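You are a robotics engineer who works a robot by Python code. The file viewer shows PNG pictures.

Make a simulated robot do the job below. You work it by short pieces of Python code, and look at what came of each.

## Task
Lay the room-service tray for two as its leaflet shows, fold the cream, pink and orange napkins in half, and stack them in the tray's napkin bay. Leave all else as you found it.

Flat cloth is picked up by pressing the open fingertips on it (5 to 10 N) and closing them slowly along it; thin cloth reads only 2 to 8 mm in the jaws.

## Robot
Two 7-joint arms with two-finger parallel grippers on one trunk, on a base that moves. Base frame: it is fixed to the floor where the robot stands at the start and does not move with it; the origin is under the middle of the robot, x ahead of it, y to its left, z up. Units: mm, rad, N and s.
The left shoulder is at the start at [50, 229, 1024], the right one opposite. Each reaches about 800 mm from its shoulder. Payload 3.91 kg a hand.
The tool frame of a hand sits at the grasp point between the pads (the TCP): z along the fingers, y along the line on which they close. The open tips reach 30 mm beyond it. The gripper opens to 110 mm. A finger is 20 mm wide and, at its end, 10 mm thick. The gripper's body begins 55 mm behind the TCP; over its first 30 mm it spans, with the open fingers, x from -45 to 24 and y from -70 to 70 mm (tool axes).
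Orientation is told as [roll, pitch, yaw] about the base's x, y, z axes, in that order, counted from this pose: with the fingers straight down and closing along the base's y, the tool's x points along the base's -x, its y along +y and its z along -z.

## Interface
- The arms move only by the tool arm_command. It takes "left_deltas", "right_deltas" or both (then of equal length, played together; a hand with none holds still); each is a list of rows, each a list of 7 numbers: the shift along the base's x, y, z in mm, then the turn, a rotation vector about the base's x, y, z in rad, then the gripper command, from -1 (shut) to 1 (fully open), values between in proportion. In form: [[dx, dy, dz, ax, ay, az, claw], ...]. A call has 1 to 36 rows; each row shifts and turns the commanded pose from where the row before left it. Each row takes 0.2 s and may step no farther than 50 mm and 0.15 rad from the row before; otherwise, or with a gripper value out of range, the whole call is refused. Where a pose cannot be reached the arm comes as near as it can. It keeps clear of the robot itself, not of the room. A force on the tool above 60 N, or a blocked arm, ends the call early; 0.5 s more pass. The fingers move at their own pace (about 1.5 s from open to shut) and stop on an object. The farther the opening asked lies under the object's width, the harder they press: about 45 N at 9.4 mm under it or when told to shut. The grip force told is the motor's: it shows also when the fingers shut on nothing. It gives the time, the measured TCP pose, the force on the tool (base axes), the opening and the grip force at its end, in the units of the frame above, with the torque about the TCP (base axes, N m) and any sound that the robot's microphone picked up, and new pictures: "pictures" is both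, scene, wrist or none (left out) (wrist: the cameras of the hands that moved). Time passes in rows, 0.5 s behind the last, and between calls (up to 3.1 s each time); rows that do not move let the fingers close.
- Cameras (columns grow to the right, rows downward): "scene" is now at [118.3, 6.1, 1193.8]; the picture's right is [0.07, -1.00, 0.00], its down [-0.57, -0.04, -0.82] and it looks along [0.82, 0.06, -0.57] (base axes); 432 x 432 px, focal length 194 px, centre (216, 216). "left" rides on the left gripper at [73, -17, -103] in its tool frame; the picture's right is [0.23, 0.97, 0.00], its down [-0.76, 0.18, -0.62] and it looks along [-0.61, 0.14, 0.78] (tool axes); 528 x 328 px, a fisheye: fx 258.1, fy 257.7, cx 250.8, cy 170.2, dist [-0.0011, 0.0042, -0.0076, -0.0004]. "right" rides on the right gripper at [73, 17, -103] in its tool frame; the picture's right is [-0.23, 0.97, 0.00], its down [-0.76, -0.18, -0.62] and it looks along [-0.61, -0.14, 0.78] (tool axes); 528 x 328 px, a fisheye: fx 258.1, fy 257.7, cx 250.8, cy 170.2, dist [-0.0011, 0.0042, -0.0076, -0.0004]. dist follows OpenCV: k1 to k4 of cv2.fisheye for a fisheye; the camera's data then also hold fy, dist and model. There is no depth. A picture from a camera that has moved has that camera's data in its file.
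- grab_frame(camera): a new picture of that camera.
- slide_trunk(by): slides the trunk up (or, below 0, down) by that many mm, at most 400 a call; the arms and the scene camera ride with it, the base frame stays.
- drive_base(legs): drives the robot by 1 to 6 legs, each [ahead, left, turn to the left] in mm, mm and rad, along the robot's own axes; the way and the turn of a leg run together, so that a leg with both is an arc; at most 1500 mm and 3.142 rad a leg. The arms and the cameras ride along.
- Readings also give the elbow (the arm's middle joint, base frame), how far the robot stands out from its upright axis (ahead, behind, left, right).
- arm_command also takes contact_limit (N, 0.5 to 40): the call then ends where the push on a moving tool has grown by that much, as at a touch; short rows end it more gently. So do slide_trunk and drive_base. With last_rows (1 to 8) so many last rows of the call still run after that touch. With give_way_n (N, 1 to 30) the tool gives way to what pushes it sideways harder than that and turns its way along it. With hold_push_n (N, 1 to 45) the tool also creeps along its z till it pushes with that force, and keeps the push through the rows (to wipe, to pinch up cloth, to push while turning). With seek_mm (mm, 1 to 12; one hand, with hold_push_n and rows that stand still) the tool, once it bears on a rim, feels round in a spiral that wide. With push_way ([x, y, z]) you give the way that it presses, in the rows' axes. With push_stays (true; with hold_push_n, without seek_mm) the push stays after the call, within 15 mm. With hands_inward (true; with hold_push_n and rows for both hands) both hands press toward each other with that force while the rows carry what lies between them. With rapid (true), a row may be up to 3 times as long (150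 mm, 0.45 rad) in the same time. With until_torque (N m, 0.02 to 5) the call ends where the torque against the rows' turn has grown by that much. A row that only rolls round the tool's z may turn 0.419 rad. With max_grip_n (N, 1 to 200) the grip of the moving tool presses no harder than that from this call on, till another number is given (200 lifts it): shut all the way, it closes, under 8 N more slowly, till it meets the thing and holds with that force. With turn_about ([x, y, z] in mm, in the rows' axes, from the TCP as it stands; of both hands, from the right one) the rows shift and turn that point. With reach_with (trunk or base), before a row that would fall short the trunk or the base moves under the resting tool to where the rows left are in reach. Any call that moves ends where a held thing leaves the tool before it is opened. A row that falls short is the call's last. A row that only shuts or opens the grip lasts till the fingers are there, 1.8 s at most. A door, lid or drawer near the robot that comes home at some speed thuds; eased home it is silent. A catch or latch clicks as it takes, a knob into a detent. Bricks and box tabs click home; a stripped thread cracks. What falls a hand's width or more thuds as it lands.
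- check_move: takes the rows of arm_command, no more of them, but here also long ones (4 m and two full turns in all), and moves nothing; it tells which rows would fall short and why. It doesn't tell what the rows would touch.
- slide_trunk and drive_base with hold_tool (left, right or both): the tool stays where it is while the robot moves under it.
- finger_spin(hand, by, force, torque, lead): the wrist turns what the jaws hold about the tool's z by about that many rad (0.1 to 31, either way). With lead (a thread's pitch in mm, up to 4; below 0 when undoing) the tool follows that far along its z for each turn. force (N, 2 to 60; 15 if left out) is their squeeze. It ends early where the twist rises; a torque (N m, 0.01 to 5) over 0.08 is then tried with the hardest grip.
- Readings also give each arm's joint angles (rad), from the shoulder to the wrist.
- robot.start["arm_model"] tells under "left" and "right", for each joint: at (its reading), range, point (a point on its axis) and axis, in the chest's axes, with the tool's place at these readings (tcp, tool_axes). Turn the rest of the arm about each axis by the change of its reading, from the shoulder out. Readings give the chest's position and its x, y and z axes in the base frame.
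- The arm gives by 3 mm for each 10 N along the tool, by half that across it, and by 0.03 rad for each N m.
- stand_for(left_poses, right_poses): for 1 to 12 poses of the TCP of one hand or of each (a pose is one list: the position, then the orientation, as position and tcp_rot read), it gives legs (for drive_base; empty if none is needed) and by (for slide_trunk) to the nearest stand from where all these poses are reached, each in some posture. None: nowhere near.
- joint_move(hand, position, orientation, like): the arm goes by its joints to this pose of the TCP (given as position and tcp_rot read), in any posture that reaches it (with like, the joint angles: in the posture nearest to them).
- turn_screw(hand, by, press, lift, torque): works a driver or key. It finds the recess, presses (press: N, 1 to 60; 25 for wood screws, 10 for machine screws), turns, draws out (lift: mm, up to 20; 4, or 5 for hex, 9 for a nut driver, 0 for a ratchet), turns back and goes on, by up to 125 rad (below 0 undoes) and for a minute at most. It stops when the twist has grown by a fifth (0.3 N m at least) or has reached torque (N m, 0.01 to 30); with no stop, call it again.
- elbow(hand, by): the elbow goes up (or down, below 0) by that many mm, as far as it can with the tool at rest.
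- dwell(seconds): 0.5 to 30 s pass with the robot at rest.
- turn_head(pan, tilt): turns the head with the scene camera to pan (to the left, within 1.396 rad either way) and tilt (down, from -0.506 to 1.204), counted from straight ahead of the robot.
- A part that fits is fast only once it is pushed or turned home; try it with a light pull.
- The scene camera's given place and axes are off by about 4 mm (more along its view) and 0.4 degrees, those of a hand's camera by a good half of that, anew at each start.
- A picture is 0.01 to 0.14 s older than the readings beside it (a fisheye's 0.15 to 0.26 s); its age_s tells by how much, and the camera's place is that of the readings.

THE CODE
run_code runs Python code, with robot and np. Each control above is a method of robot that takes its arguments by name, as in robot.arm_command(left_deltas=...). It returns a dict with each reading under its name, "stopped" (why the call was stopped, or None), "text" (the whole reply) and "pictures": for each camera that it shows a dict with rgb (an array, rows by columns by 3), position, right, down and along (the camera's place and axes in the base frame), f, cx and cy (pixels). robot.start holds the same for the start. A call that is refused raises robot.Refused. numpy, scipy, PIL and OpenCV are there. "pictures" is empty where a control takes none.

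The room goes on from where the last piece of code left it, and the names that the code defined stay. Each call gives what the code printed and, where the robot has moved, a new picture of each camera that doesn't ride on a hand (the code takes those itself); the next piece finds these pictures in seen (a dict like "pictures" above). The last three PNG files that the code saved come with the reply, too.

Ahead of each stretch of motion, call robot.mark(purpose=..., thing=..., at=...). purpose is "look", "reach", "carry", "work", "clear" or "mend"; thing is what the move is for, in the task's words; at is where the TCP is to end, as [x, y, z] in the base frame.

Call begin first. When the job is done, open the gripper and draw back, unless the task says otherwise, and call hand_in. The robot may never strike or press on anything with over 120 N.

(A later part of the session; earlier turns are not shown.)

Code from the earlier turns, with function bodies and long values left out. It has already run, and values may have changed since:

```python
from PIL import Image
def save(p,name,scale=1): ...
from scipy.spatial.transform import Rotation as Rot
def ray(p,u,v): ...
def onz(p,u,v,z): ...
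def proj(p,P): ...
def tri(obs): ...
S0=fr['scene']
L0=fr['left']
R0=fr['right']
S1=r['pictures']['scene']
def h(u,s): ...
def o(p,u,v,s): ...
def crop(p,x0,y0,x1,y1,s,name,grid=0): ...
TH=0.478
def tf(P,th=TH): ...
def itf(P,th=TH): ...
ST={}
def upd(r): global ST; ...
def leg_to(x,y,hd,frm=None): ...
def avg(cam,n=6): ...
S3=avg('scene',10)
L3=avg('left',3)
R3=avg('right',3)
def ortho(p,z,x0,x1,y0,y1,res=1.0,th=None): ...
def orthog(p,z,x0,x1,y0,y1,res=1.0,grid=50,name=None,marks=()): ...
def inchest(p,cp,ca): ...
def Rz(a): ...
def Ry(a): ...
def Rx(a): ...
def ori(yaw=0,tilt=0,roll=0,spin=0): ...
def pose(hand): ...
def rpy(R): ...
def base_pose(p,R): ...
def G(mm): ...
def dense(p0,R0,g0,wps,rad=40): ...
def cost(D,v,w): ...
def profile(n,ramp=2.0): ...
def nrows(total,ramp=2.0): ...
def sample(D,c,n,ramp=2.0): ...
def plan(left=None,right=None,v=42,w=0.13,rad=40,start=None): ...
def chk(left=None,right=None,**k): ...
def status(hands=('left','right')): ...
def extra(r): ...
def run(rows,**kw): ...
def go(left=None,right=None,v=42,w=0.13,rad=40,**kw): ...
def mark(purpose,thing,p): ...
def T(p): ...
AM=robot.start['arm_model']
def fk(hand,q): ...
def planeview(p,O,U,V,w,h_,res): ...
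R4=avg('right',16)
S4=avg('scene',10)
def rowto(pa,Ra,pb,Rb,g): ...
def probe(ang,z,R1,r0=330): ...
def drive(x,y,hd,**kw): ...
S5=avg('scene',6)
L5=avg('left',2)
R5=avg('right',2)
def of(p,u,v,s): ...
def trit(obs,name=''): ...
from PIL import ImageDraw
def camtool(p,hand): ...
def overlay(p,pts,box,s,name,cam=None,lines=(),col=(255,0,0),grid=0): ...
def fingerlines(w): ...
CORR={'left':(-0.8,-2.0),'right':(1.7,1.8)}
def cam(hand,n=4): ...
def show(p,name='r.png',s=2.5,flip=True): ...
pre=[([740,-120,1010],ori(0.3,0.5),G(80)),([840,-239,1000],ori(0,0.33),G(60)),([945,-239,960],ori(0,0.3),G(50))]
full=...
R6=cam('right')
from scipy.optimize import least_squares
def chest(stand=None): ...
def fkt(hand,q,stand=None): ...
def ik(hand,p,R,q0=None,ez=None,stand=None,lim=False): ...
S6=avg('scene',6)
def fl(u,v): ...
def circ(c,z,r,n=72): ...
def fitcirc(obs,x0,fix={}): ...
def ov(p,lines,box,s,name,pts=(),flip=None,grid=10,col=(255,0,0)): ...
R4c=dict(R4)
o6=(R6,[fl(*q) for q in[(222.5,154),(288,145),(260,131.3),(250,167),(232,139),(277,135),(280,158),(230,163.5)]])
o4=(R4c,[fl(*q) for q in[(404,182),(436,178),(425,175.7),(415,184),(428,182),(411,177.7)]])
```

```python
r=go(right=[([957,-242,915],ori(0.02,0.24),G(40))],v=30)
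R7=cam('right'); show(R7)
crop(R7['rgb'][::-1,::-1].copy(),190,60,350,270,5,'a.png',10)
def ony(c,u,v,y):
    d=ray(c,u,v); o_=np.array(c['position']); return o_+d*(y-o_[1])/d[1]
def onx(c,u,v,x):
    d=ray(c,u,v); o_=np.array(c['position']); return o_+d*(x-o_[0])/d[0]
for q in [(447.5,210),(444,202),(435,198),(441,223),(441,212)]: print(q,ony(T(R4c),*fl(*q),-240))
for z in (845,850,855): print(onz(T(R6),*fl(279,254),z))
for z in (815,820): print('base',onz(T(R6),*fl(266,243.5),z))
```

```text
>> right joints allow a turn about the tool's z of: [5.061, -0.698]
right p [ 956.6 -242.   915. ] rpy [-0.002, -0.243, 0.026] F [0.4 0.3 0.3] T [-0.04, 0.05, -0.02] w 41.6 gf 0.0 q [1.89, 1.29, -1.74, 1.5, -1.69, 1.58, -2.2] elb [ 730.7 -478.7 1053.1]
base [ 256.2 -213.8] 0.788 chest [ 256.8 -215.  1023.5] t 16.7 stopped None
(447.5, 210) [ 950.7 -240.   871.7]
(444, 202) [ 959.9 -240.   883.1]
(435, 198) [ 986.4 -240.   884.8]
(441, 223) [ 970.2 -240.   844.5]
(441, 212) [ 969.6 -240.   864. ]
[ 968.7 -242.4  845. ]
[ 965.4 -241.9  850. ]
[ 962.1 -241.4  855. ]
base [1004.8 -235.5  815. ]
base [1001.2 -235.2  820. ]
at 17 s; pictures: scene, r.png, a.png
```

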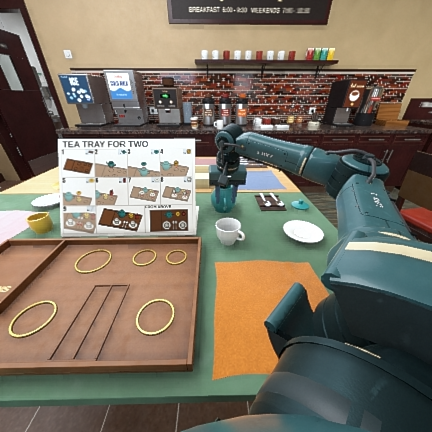

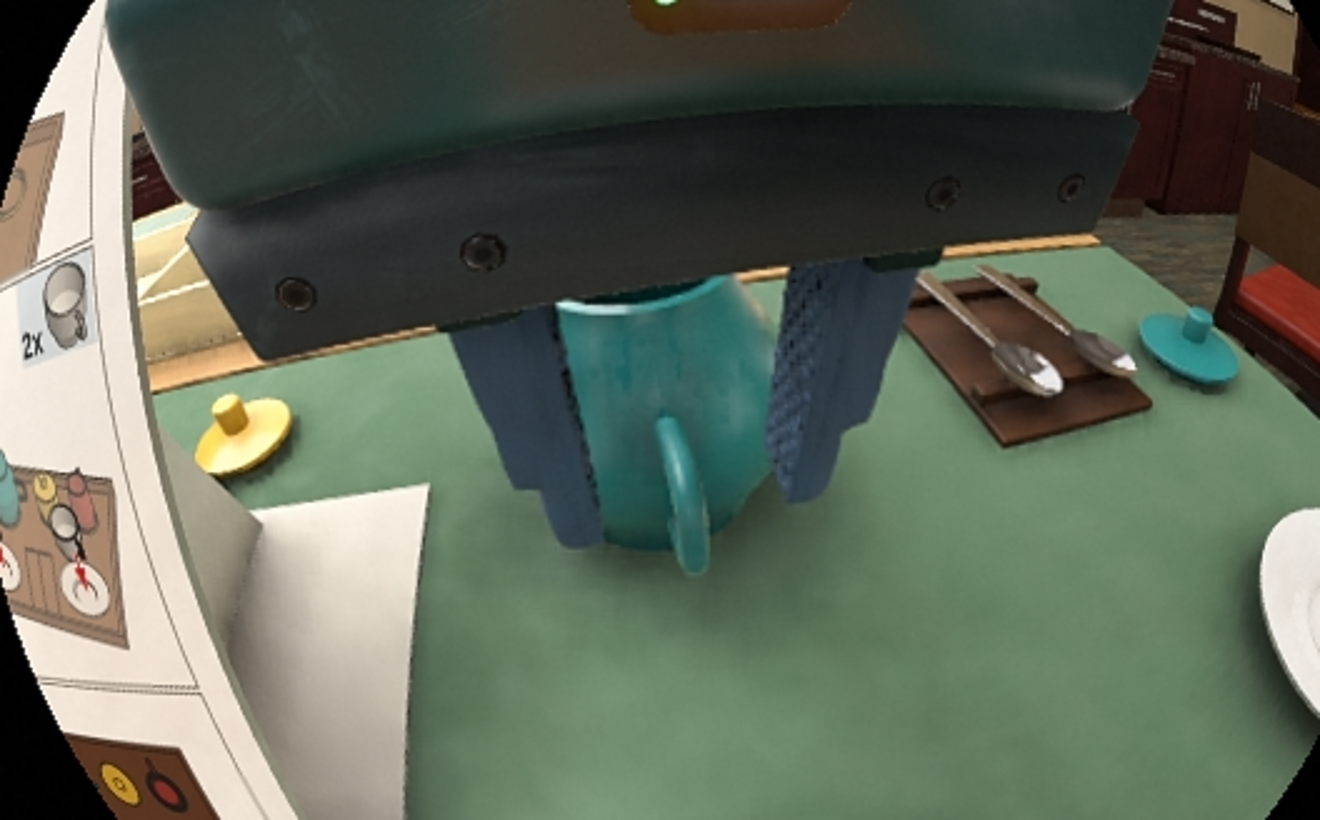

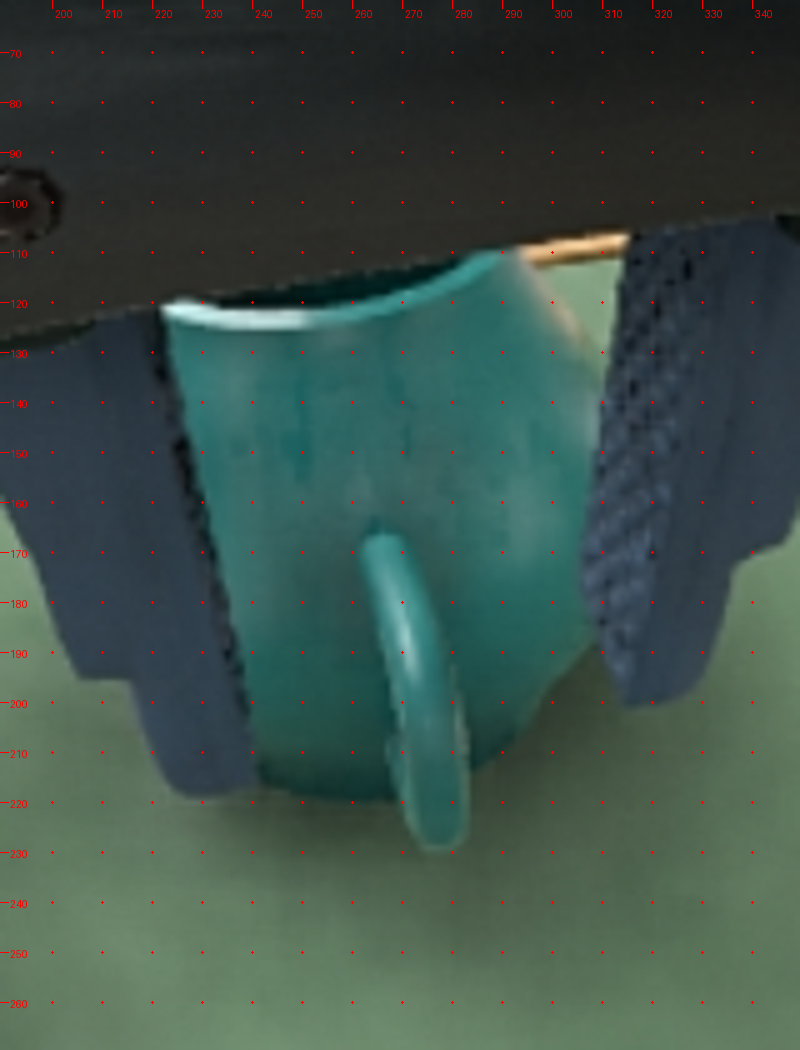

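```python
trit([(R6,*fl(268.5,202)),(R7,*fl(266,166.5))],'junction top')
trit([(R6,*fl(279,254)),(R7,*fl(277.3,230))],'low outer')
o7=(R7,[fl(*q) for q in[(226,121.5),(240,123),(255,123),(270,120),(283,114)]])
print(fitcirc([o6,o7],(1040,-239,917,28)))
print(fitcirc([(R6,[fl(*q) for q in[(250,241.5),(260,243),(270,242.7),(287,236)]]),(R7,[fl(*q) for q in[(245,217),(255,219),(265,219.5),(287,211.5)]])],(1040,-239,817,35),{0:1040,1:-240}))
trit([(R6,*fl(105.5,189)),(R7,*fl(90.7,160.5))],'sugar knob')
trit([(R6,*fl(462.5,147.5)),(R7,*fl(479.5,125.5))],'pot knob')
trit([(R6,*fl(387.5,201.5)),(R7,*fl(402,177.5))],'mat corner')
trit([(R6,*fl(183,220.5)),(R7,*fl(171,193.5))],'stand corner')
```

```text
junction top [1014.4 -244.4  865.3] [[-0.2, 0.1], [0.2, -0.1]]
low outer [ 990.  -246.   812.5] [[-0.3, 0.1], [0.3, -0.1]]
(array([1058.1, -242.1,  899.3,   32.3]), array([-0.1, -0.4, -0.1,  0.4,  0.1,  0.7,  0.5, -0.4, -0.1,  0.7,  0.1, -0.3, -0.5]))
(array([1040. , -240. ,  813.5,   35.5]), array([ 1.1,  1.5,  1.1, -0.2, -0.1, -0.2, -1. , -1.7]))
sugar knob [1132.1  -16.5  826.9] [[0.5, -0.9], [-0.6, 0.9]]
pot knob [1062.7 -573.8  831.7] [[-0.3, -0.3], [0.3, 0.3]]
mat corner [1024.5 -395.2  808. ] [[-0.6, -0.5], [0.7, 0.6]]
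stand corner [1081.3 -135.7  791.7] [[0.4, -0.5], [-0.4, 0.6]]
at 17 s; pictures: none, as the robot has not moved
```

```python
def fixc(p,hand):
    p=dict(p); du,dv=CORR[hand]
    p['position']=np.array(p['position'],float)-0.5*(du*np.array(p['right'])+dv*np.array(p['down']))*150/258
    p['cx']=p['cx']+du/2; p['cy']=p['cy']+dv/2; return p
L0c,L3c,L5c=[fixc(p,'left') for p in(L0,L3,L5)]; R0c,R3c,R5c=[fixc(p,'right') for p in(R0,R3,R5)]
from scipy.ndimage import map_coordinates, gaussian_filter
def ringfit(p,c,z,r,span=9,it=3,feat='yellow',arc=None,fixr=False):
    "finds the middle line of a gold ring on plane z; returns centre, radius, image points"
    a=p['rgb'].astype(float); 
    f=a[...,1]-a[...,2] if feat=='yellow' else feat(a)
    cm=T(p); c=np.array(c,float)
    for _ in range(it):
        an=np.linspace(0,2*np.pi,72,endpoint=False) if arc is None else np.linspace(arc[0],arc[1],60)
        rs=np.arange(r-span,r+span,0.25); pts=[];uvs=[]
        for t in an:
            P=np.stack([c[0]+rs*np.cos(t),c[1]+rs*np.sin(t),np.full_like(rs,z)],-1); uv=proj(cm,P)
            if uv.min()<1 or uv[:,0].max()>a.shape[1]-2 or uv[:,1].max()>a.shape[0]-2: continue
            v=map_coordinates(f,[uv[:,1],uv[:,0]],order=1); b=np.median(v); m=v.max()
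            if m-b<12: continue
            w_=np.clip(v-(b+m)/2,0,None); rr=(w_*rs).sum()/w_.sum()
            pts.append([c[0]+rr*np.cos(t),c[1]+rr*np.sin(t),z])
        pts=np.array(pts)
        s=least_squares(lambda x:np.hypot(pts[:,0]-x[0],pts[:,1]-x[1])-(r if fixr else x[2]),[c[0],c[1],r],loss='soft_l1',f_scale=0.5); c=s.x[:2]; r=r if fixr else s.x[2]
    return c,r,len(pts),float(np.median(np.abs(s.fun)))
for nm,c,r_,views in [('R',(597,-80),35,dict(S0=S0,S1=S1,S3=S3,S5=S5,R0=R0c,R3=R3c,L0=L0c)),('L',(595,157),35,dict(S0=S0,S1=S1,S3=S3,S5=S5,L0=L0c,L3=L3c,L5=L5c,R3=R3c))]:
    for k,p in views.items():
        try:
            cc,rr,n,e=ringfit(p,c,828,r_,span=16); cp=T(p)['position']
            print(nm,k,cc,round(rr,1),n,round(e,2),'slope',np.round((cc-cp[:2])/(828-cp[2]),2).tolist(),'h',round(cp[2]-828))
        except Exception as ex: print(nm,k,ex)
```

```text
R S0 [603.5 -81.8] 34.6 35 0.16 slope [-1.35, 0.09] h 366
R S1 [600.  -82.4] 34.3 32 0.26 slope [-1.31, 0.25] h 371
R S3 [599.3 -82.4] 34.6 39 0.08 slope [-0.87, 0.3] h 376
R S5 [598.7 -78.6] 34.8 72 0.11 slope [-0.62, -0.32] h 371
R R0 [588.3 -90.5] 33.5 64 0.19 slope [-1.57, -0.77] h 243
R R3 [592.8 -86.1] 33.5 55 0.15 slope [-0.54, -0.14] h 243
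R L0 [592.4 -76.6] 34.2 63 0.21 slope [-0.7, 0.43] h 255
L S0 [603.9 157. ] 34.8 66 0.2 slope [-1.36, -0.56] h 366
L S1 [601.5 156.1] 34.3 54 0.17 slope [-1.31, -0.39] h 371
L S3 [599.4 156.3] 34.9 72 0.12 slope [-0.87, -0.33] h 376
L S5 [599.  160.9] 35.0 62 0.17 slope [-0.62, -0.96] h 371
L L0 [590.1 158.1] 33.8 48 0.25 slope [-0.69, -0.49] h 255
L L3 [591.1 155.7] 34.4 72 0.1 slope [-0.33, 0.37] h 255
L L5 [592.3 153.5] 34.4 72 0.1 slope [-0.93, 0.14] h 255
L R3 [594.3 147. ] 33.7 72 0.19 slope [-0.55, -1.1] h 243
at 17 s; pictures: none, as the robot has not moved
```

```python
ZT=815
r=go(right=[([967,-242.5,875],ori(0.02,0.24),G(30))],v=20,contact_limit=4)
R8=cam('right'); show(R8,'a.png')
def grip(hand,mm,**kw):
    g=-1.0 if mm is None else G(mm)
    r=run({hand+'_deltas':[[0,0,0,0,0,0,g]]},**kw); status([hand]); return r
if not r['stopped']:
    r=grip('right',None)
    R9=cam('right'); show(R9)
```

```text
>> right joints allow a turn about the tool's z of: [5.061, -0.698]
right p [ 967.5 -242.2  875.3] rpy [0.002, -0.234, 0.019] F [0.1 0.5 0.1] T [-0.06, 0.02, -0.03] w 30.6 gf 0.1 q [1.8, 1.28, -1.76, 1.46, -1.7, 1.48, -2.21] elb [ 733.4 -475.7 1045. ]
base [ 256.2 -213.8] 0.788 chest [ 256.7 -215.  1023.5] t 18.9 stopped None
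  >> right joints allow a turn about the tool's z of: [5.061, -0.698]
right p [ 967.6 -242.1  875.4] rpy [-0.004, -0.234, 0.021] F [0.4 0.6 0.3] T [-0.2, 0.01, -0.01] w 7.8 gf 45.4 q [1.81, 1.28, -1.76, 1.46, -1.7, 1.48, -2.21] elb [ 733.8 -474.8 1045.1]
base [ 256.2 -213.8] 0.788 chest [ 256.7 -214.9 1023.5] t 19.6 stopped None
at 20 s; pictures: scene, a.png, r.png
```

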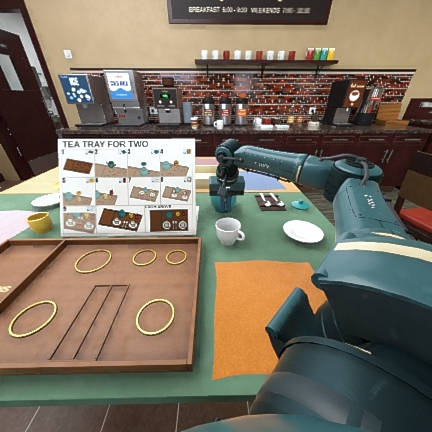

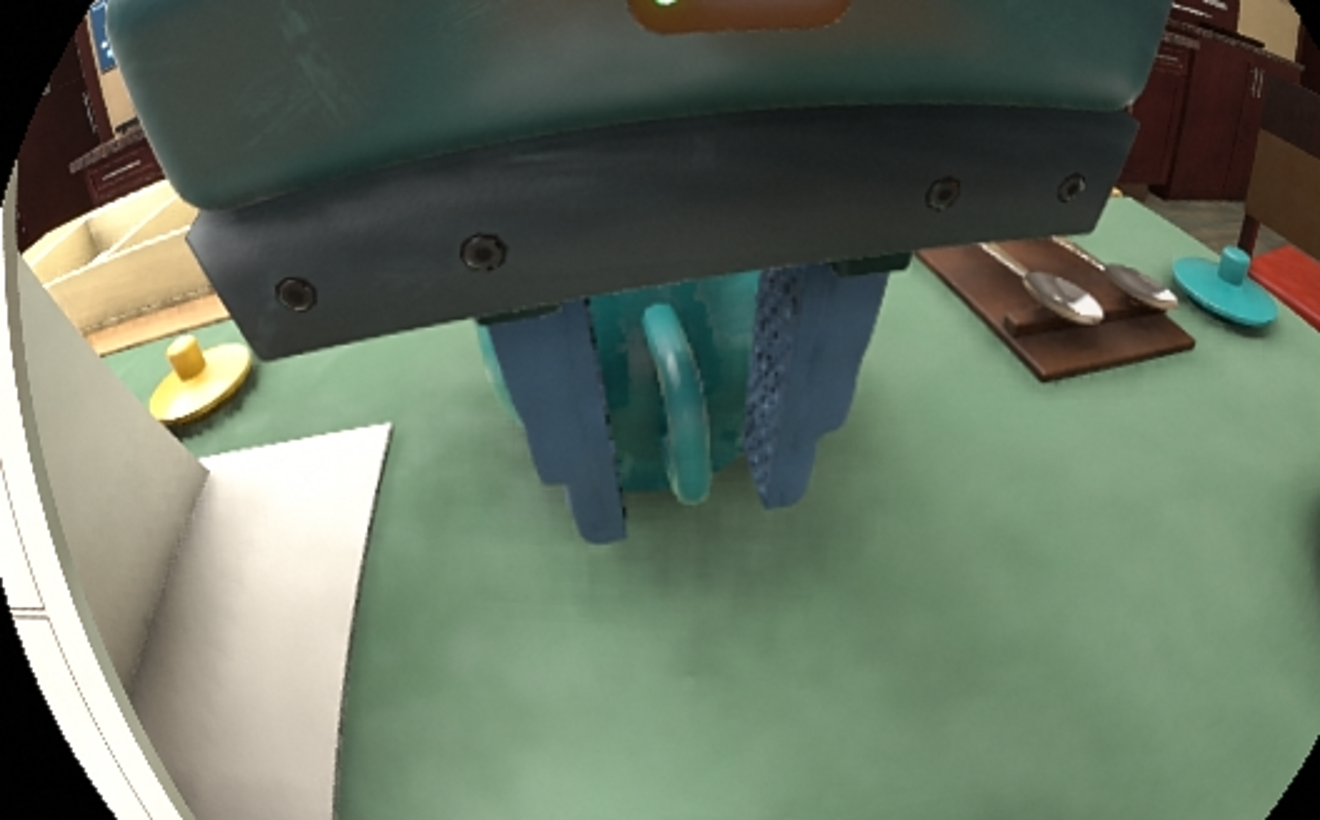

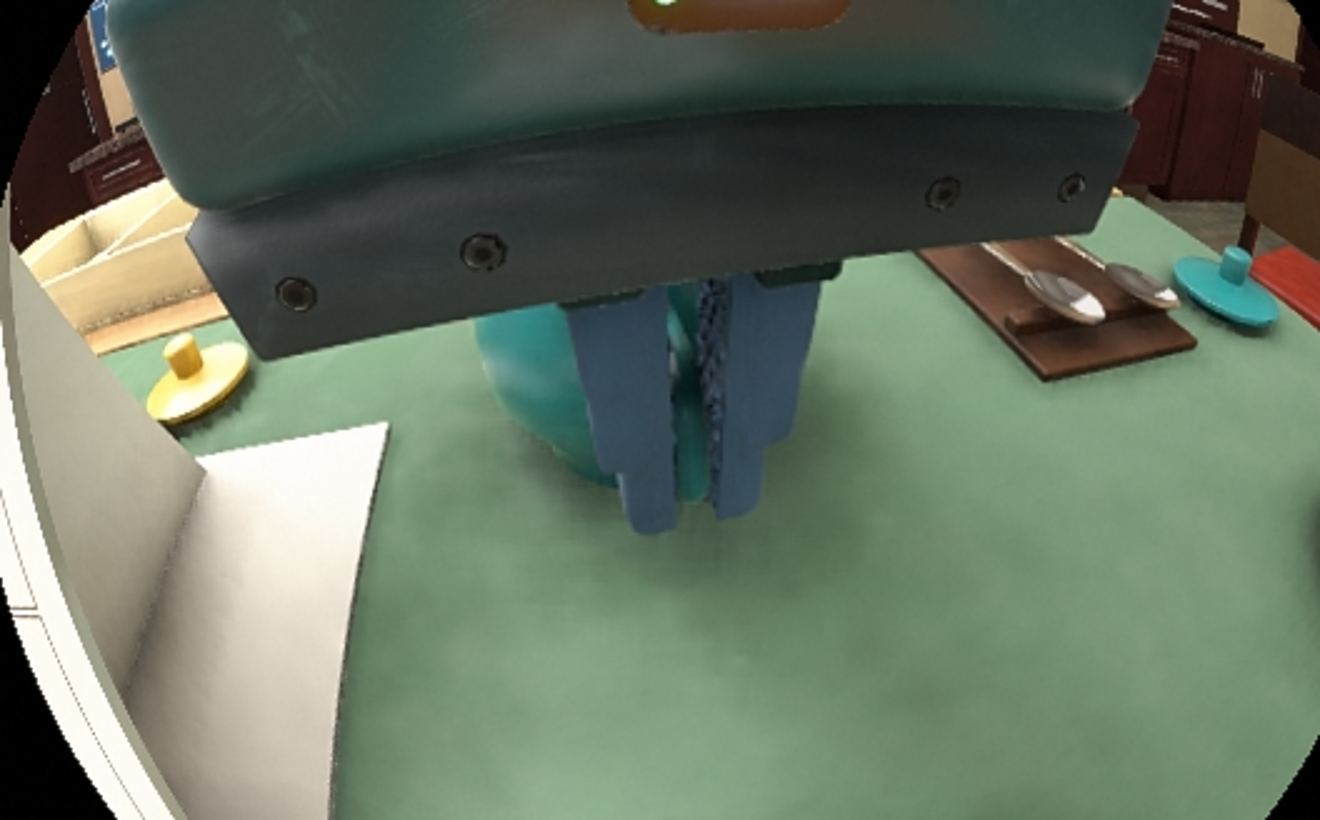

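```python
trit([(R6,*fl(268.5,202)),(R7,*fl(266,166.5)),(R8,*fl(263,122.5))],'junction top')
trit([(R6,*fl(279,254)),(R7,*fl(277.3,230)),(R8,*fl(277,201.5))],'low outer')
trit([(R6,*fl(183,220.5)),(R8,*fl(156.3,168.7))],'stand corner')
trit([(R6,*fl(387.5,201.5)),(R8,*fl(417,152))],'mat corner')
POTGRASP=pose('right')
mark('carry','the teapot',[752,50,883])
r=go(right=[([967,-243,900],None,-1),([955,-245,985],None,-1)],v=22)
R10=cam('right'); show(R10)
S10=avg('scene',3); crop(S10,185,120,285,250,7,'a.png',10)
```

```text
junction top [ 996.7 -242.6  881.9] [[-0.7, -0.8], [0.4, 1.6], [0.6, -0.8]]
low outer [ 963.9 -242.3  851. ] [[-0.8, -0.7], [0.5, 1.2], [0.5, -0.5]]
stand corner [1062.1 -144.   812.6] [[-0.3, 0.3], [0.4, -0.3]]
mat corner [1018.5 -389.5  815.7] [[-0.6, -0.4], [0.7, 0.6]]
  >> right joints allow a turn about the tool's z of: [5.236, -0.698]
right p [ 954.5 -245.   984.7] rpy [0.0, -0.238, 0.019] F [-0.1 -0.  -3.8] T [0.0, 0.27, -0.02] w 7.7 gf 44.5 q [2.02, 1.24, -1.69, 1.42, -1.67, 1.75, -2.24] elb [ 732.5 -468.6 1073. ]
base [ 256.2 -213.8] 0.788 chest [ 256.9 -215.  1023.2] t 21.7 stopped None
at 22 s; pictures: scene, r.png, a.png
```

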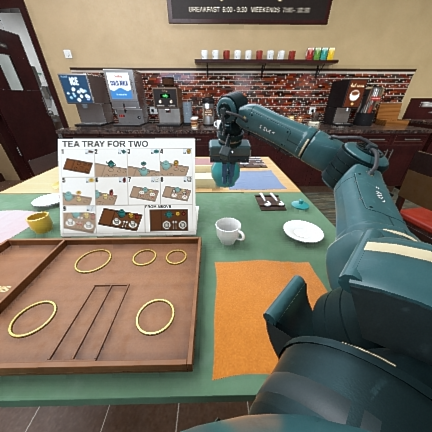

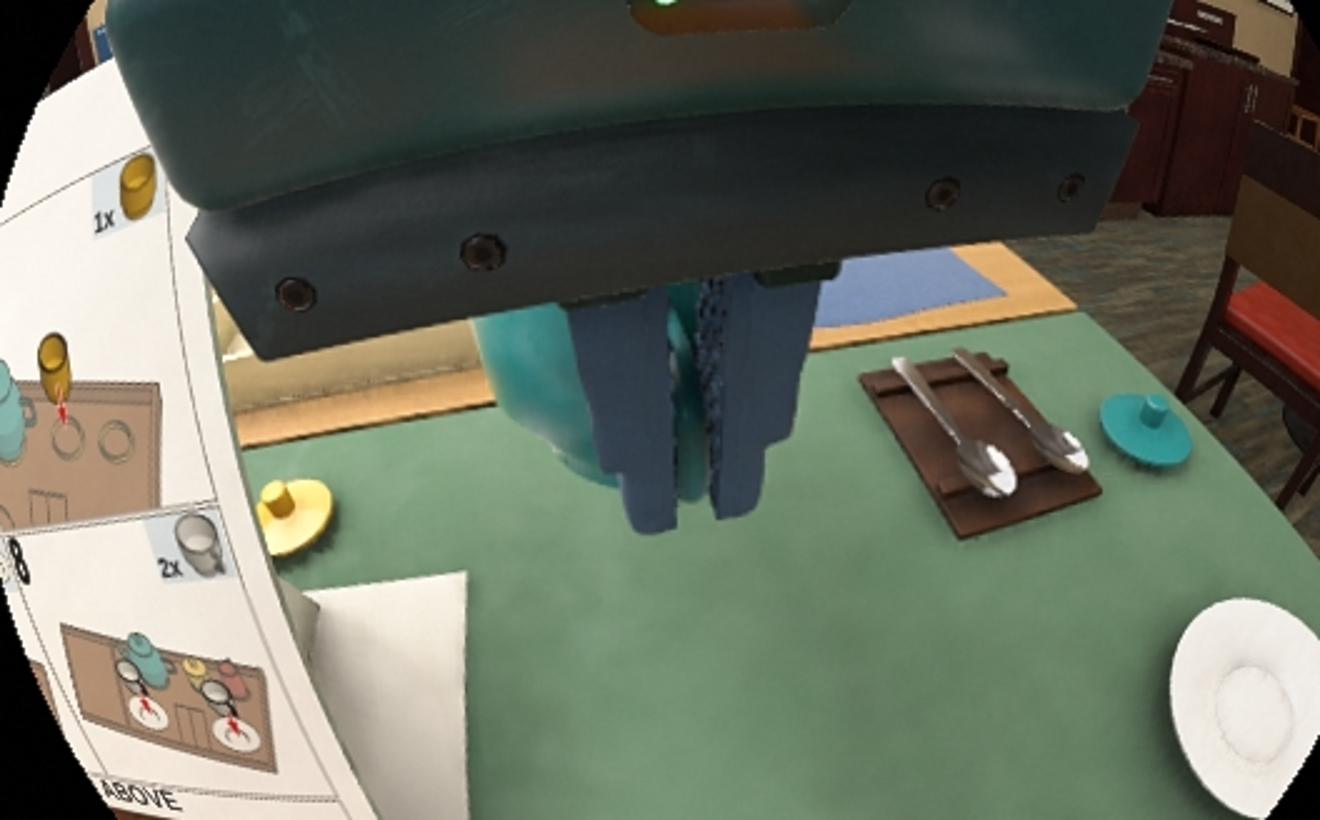

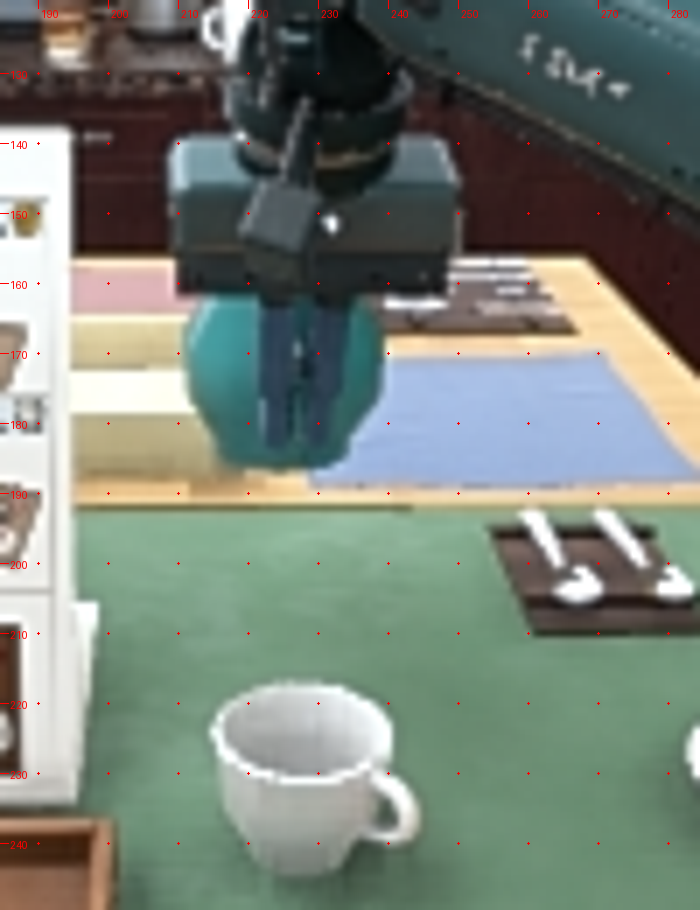

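```python
wp=[([800,-245,985],ori(0.02,0.238),-1),([745,-215,980],ori(0.6,0.238),-1),([780,-120,965],ori(1.27,0.238),-1)]
print(chk(right=wp))
r=go(right=wp,v=36,w=0.11,rad=60)
if not r['stopped']:
    r=upd(robot.drive_base(legs=[[0,0,0.3]])); extra(r); status()
    R11=cam('right'); show(R11); S11=avg('scene',4); save(S11,'s.png',3)
```

```text
(16, 'every row is in reach')
  >> right joints allow a turn about the tool's z of: [5.934, 0.0]
right p [ 779.8 -120.3  964.9] rpy [0.002, -0.234, 1.267] F [-0.4  0.1 -3.5] T [-0.29, 0.0, -0.03] w 7.7 gf 45.0 q [1.96, 1.19, -1.62, 1.92, -1.38, 1.58, -2.88] elb [ 740.  -452.  1074.1]
base [ 256.2 -213.8] 0.788 chest [ 256.9 -214.8 1023.3] t 25.5 stopped None
left p [247.1 270.4 980. ] rpy [-0.009, 0.005, 1.091] F [ 0.5 -0.1  0.1] T [0.01, 0.06, -0.01] w 110.1 gf 0.0 q [2.1, 0.9, -1.77, 1.83, 1.95, -1.7, 0.92] elb [ -43.1  203.7 1125. ]
right p [727.5  31.8 965.3] rpy [0.002, -0.236, 1.569] F [-0.1 -0.2 -3.3] T [-0.27, -0.04, -0.02] w 7.7 gf 44.7 q [1.97, 1.19, -1.62, 1.92, -1.38, 1.58, -2.87] elb [ 788.8 -296.9 1074. ]
base [ 257.4 -215. ] 1.082 chest [ 257.  -214.9 1023.3] t 27.0 stopped None
at 27 s; pictures: scene, r.png, s.png
```

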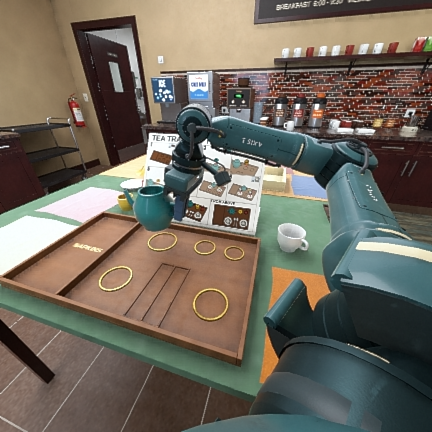

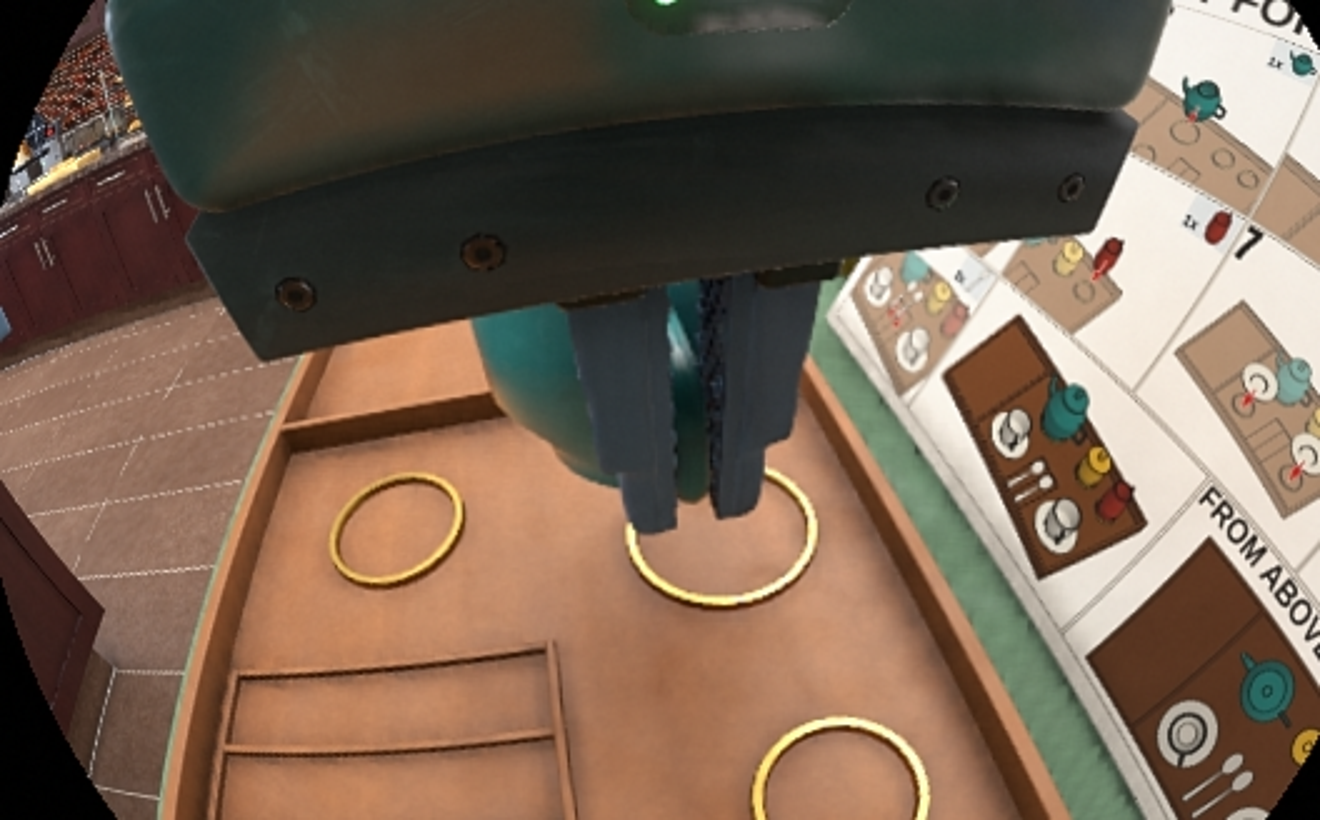

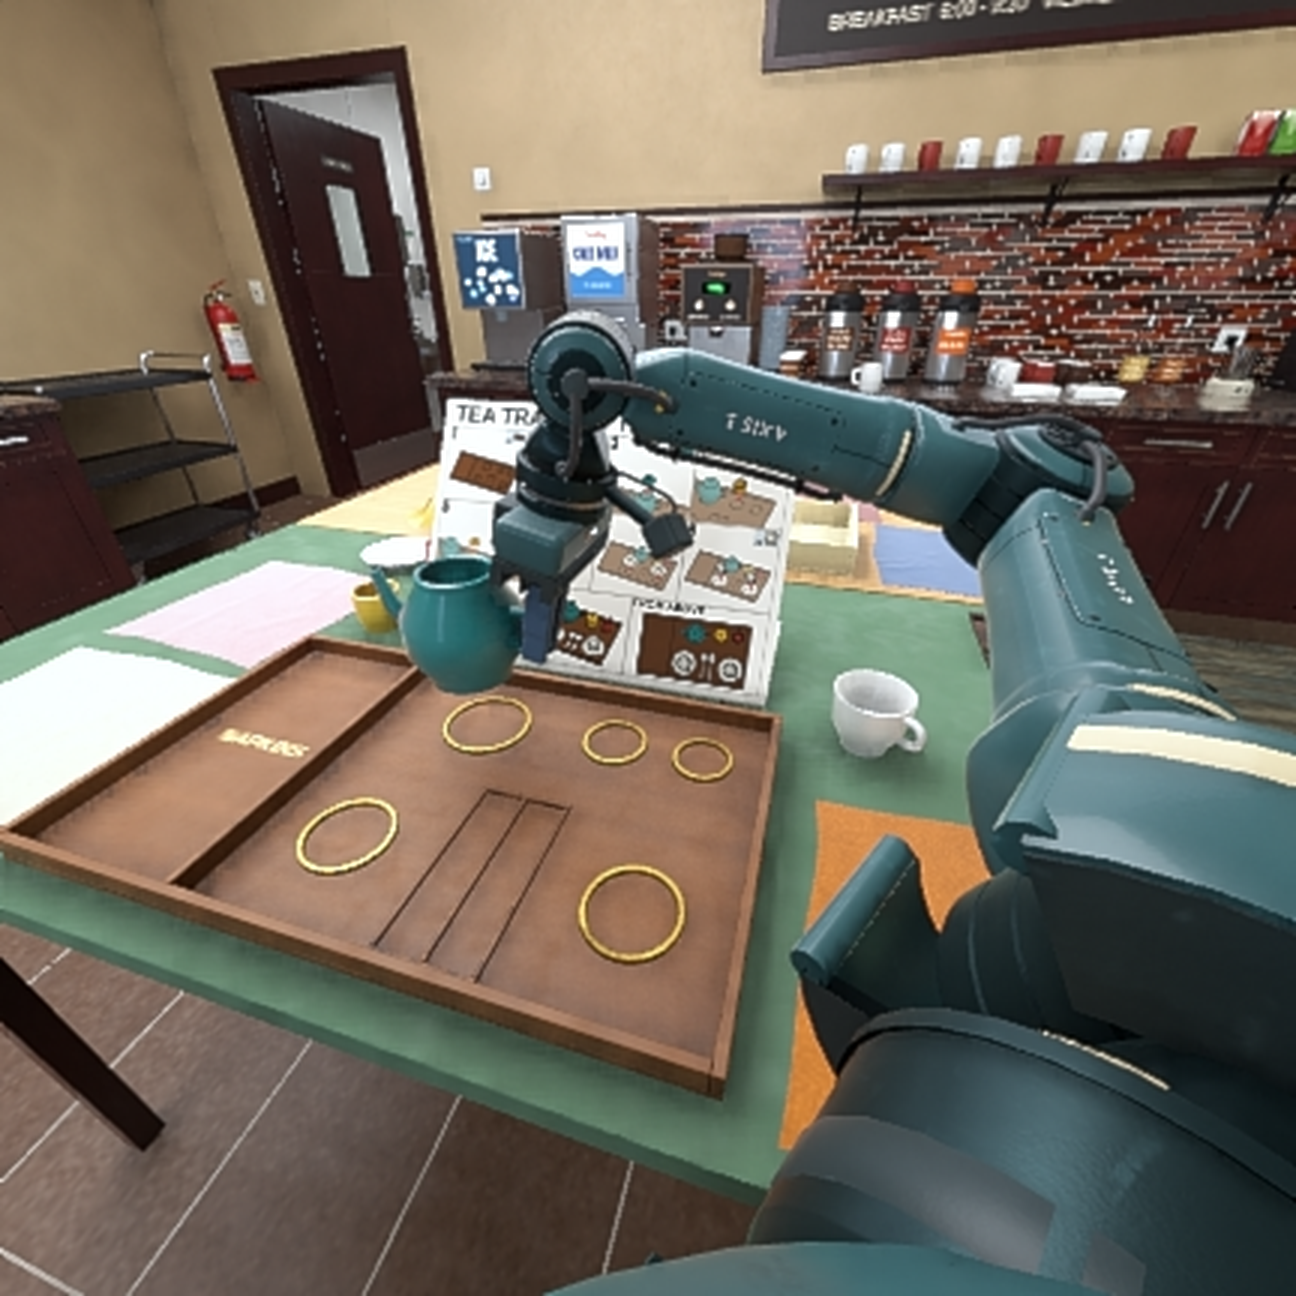

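```python
RINGS={'pot':((754,118),42),'sugar':((765,-9),29),'jug':((765,-95),26),'L':((595,154),34),'R':((595,-83),34)}
for z in (823,826):
    for k in('pot','sugar','L'):
        print(z,k,ringfit(R11,RINGS[k][0],z,RINGS[k][1],span=12))
for k in RINGS: print('S11',k,ringfit(S11,RINGS[k][0],834,RINGS[k][1],span=12), 'S5',ringfit(S5,RINGS[k][0],834,RINGS[k][1],span=12))
crop(S11,115,170,195,260,12,'a.png',10)
# pot in the hand at the grasp (R9): outline of base and belly
crop(R11['rgb'][::-1,::-1].copy(),175,110,335,250,8,'b.png',10)
```

```text
823 pot (array([752.8, 117.2]), np.float64(40.95052802587134), 51, 0.46387327076126894)
823 sugar (array([761.7, -14.6]), np.float64(28.69855848845141), 41, 0.10549823012329185)
823 L (array([597. , 154.1]), np.float64(34.56542091537234), 72, 0.1574988647862554)
826 pot (array([752.2, 114.7]), np.float64(40.40642621387938), 51, 0.45935898282970555)
826 sugar (array([761. , -15.3]), np.float64(28.314647192689083), 41, 0.10496365560204879)
826 L (array([598.5, 151.2]), np.float64(34.10358848613486), 72, 0.15578578352510064)
S11 pot (array([749.5, 119. ]), np.float64(39.91935304669468), 54, 0.1610841898471982) S5 (array([750.3, 119.7]), np.float64(40.1813814383508), 55, 0.19038543176237255)
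S11 sugar (array([759.2, -11. ]), np.float64(27.994551832396358), 56, 0.11393582719241024) S5 (array([760. , -10.4]), np.float64(28.078037084921107), 57, 0.10795966830995951)
S11 jug (array([759.2, -95.9]), np.float64(25.00012242935569), 55, 0.13774144995840487) S5 (array([759.7, -95.5]), np.float64(24.92685162028151), 62, 0.14484815669282014)
S11 L (array([595. , 154.3]), np.float64(34.18055405602309), 71, 0.19642554111761967) S5 (array([595.3, 155.1]), np.float64(34.42855238605256), 68, 0.16291150792182307)
S11 R (array([594.6, -81. ]), np.float64(34.24587535873736), 72, 0.06766504339286428) S5 (array([594.9, -80.5]), np.float64(34.246320600152025), 72, 0.11013942432049362)
at 27 s; pictures: a.png, b.png
```

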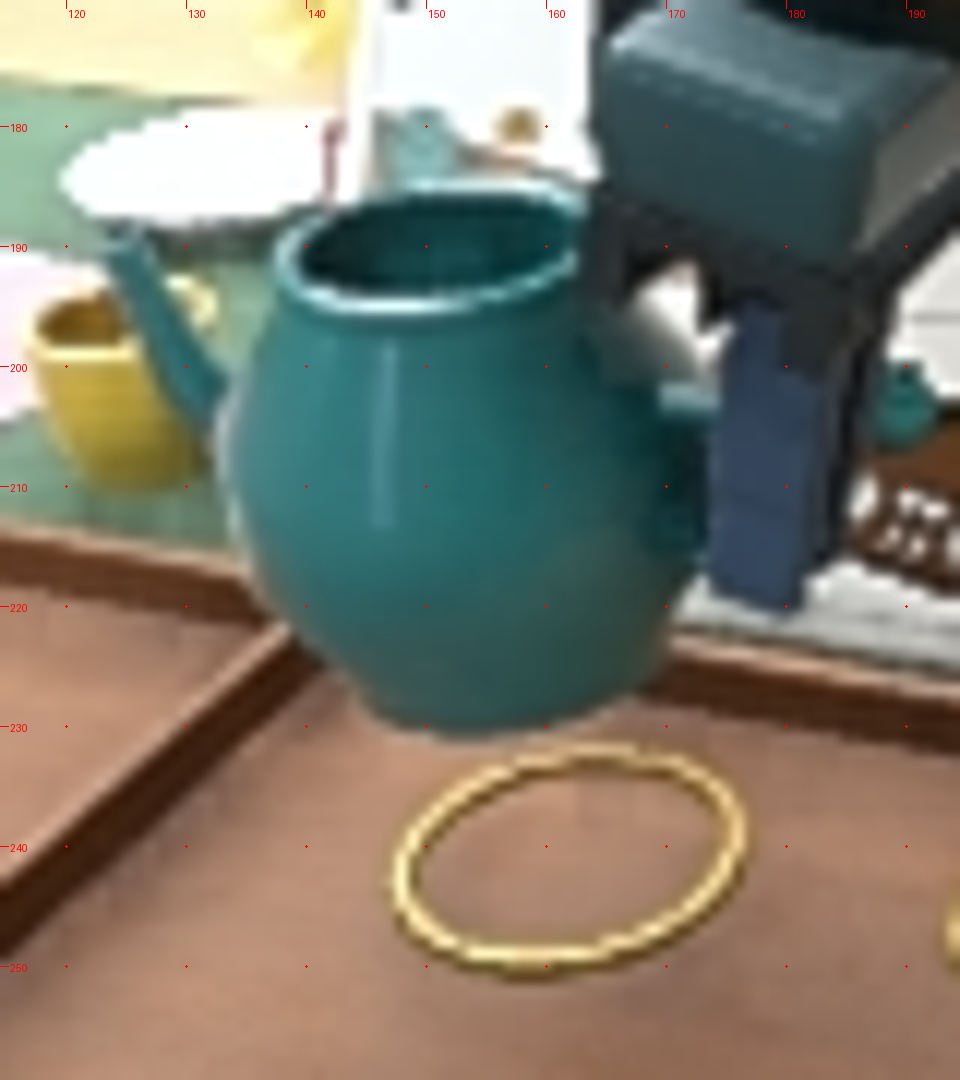

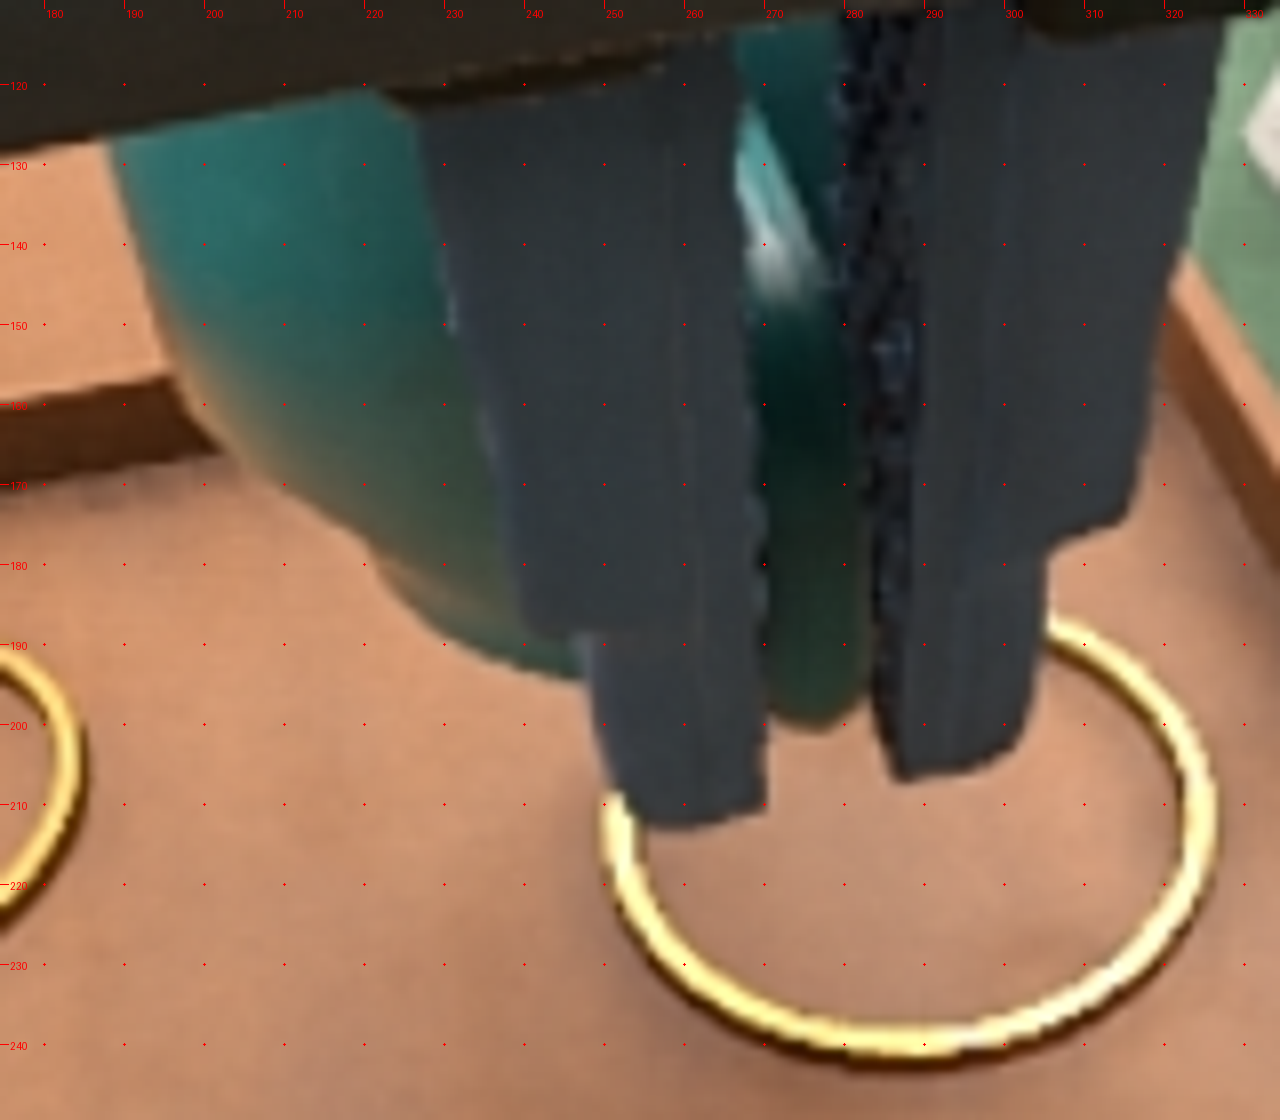

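```python
print(fitcirc([(S11,[(138.5,192),(148,195),(154,185),(160,192.5),(143,187.5),(142,194.5),(155,194.3)])],(727,106,1009,30),{3:30}))
print(fitcirc([(S11,[(145,229),(148,230.5),(153,231.2),(159,230.3),(164,228.3)])],(727,106,912,34),{3:34,2:912}))
r=go(right=[([752,40,930],ori(1.57,0.238),-1),([752.3,40.5,896],None,-1)],v=22,rad=25)
R12=cam('right'); S12=avg('scene',4)
crop(R12['rgb'][::-1,::-1].copy(),175,110,335,250,8,'b.png',10); crop(S12,130,195,200,262,14,'a.png',10)
print(ringfit(R12,(752,115),825.5,40,span=8))
```

```text
(array([ 737.8,  114.8, 1002.3,   30. ]), array([-0. ,  0.1, -0.1,  0.1,  0.2, -0.1, -0. ]))
(array([724.9, 109.1, 912. ,  34. ]), array([ 0.1, -0. , -0.2, -0. ,  0.1]))
  >> right joints allow a turn about the tool's z of: [5.934, 0.0]
right p [752.8  40.8 895.4] rpy [0.0, -0.234, 1.569] F [-0.3  0.  -3.7] T [-0.28, -0.07, -0.03] w 7.7 gf 44.8 q [1.81, 1.22, -1.68, 1.9, -1.5, 1.43, -2.94] elb [ 791.2 -300.9 1051.1]
base [ 257.5 -214.9] 1.084 chest [ 256.8 -214.8 1023.3] t 28.6 stopped None
(array([759.6, 116.7]), np.float64(48.36170499752749), 12, 0.12387216942569523)
at 29 s; pictures: scene, b.png, a.png
```

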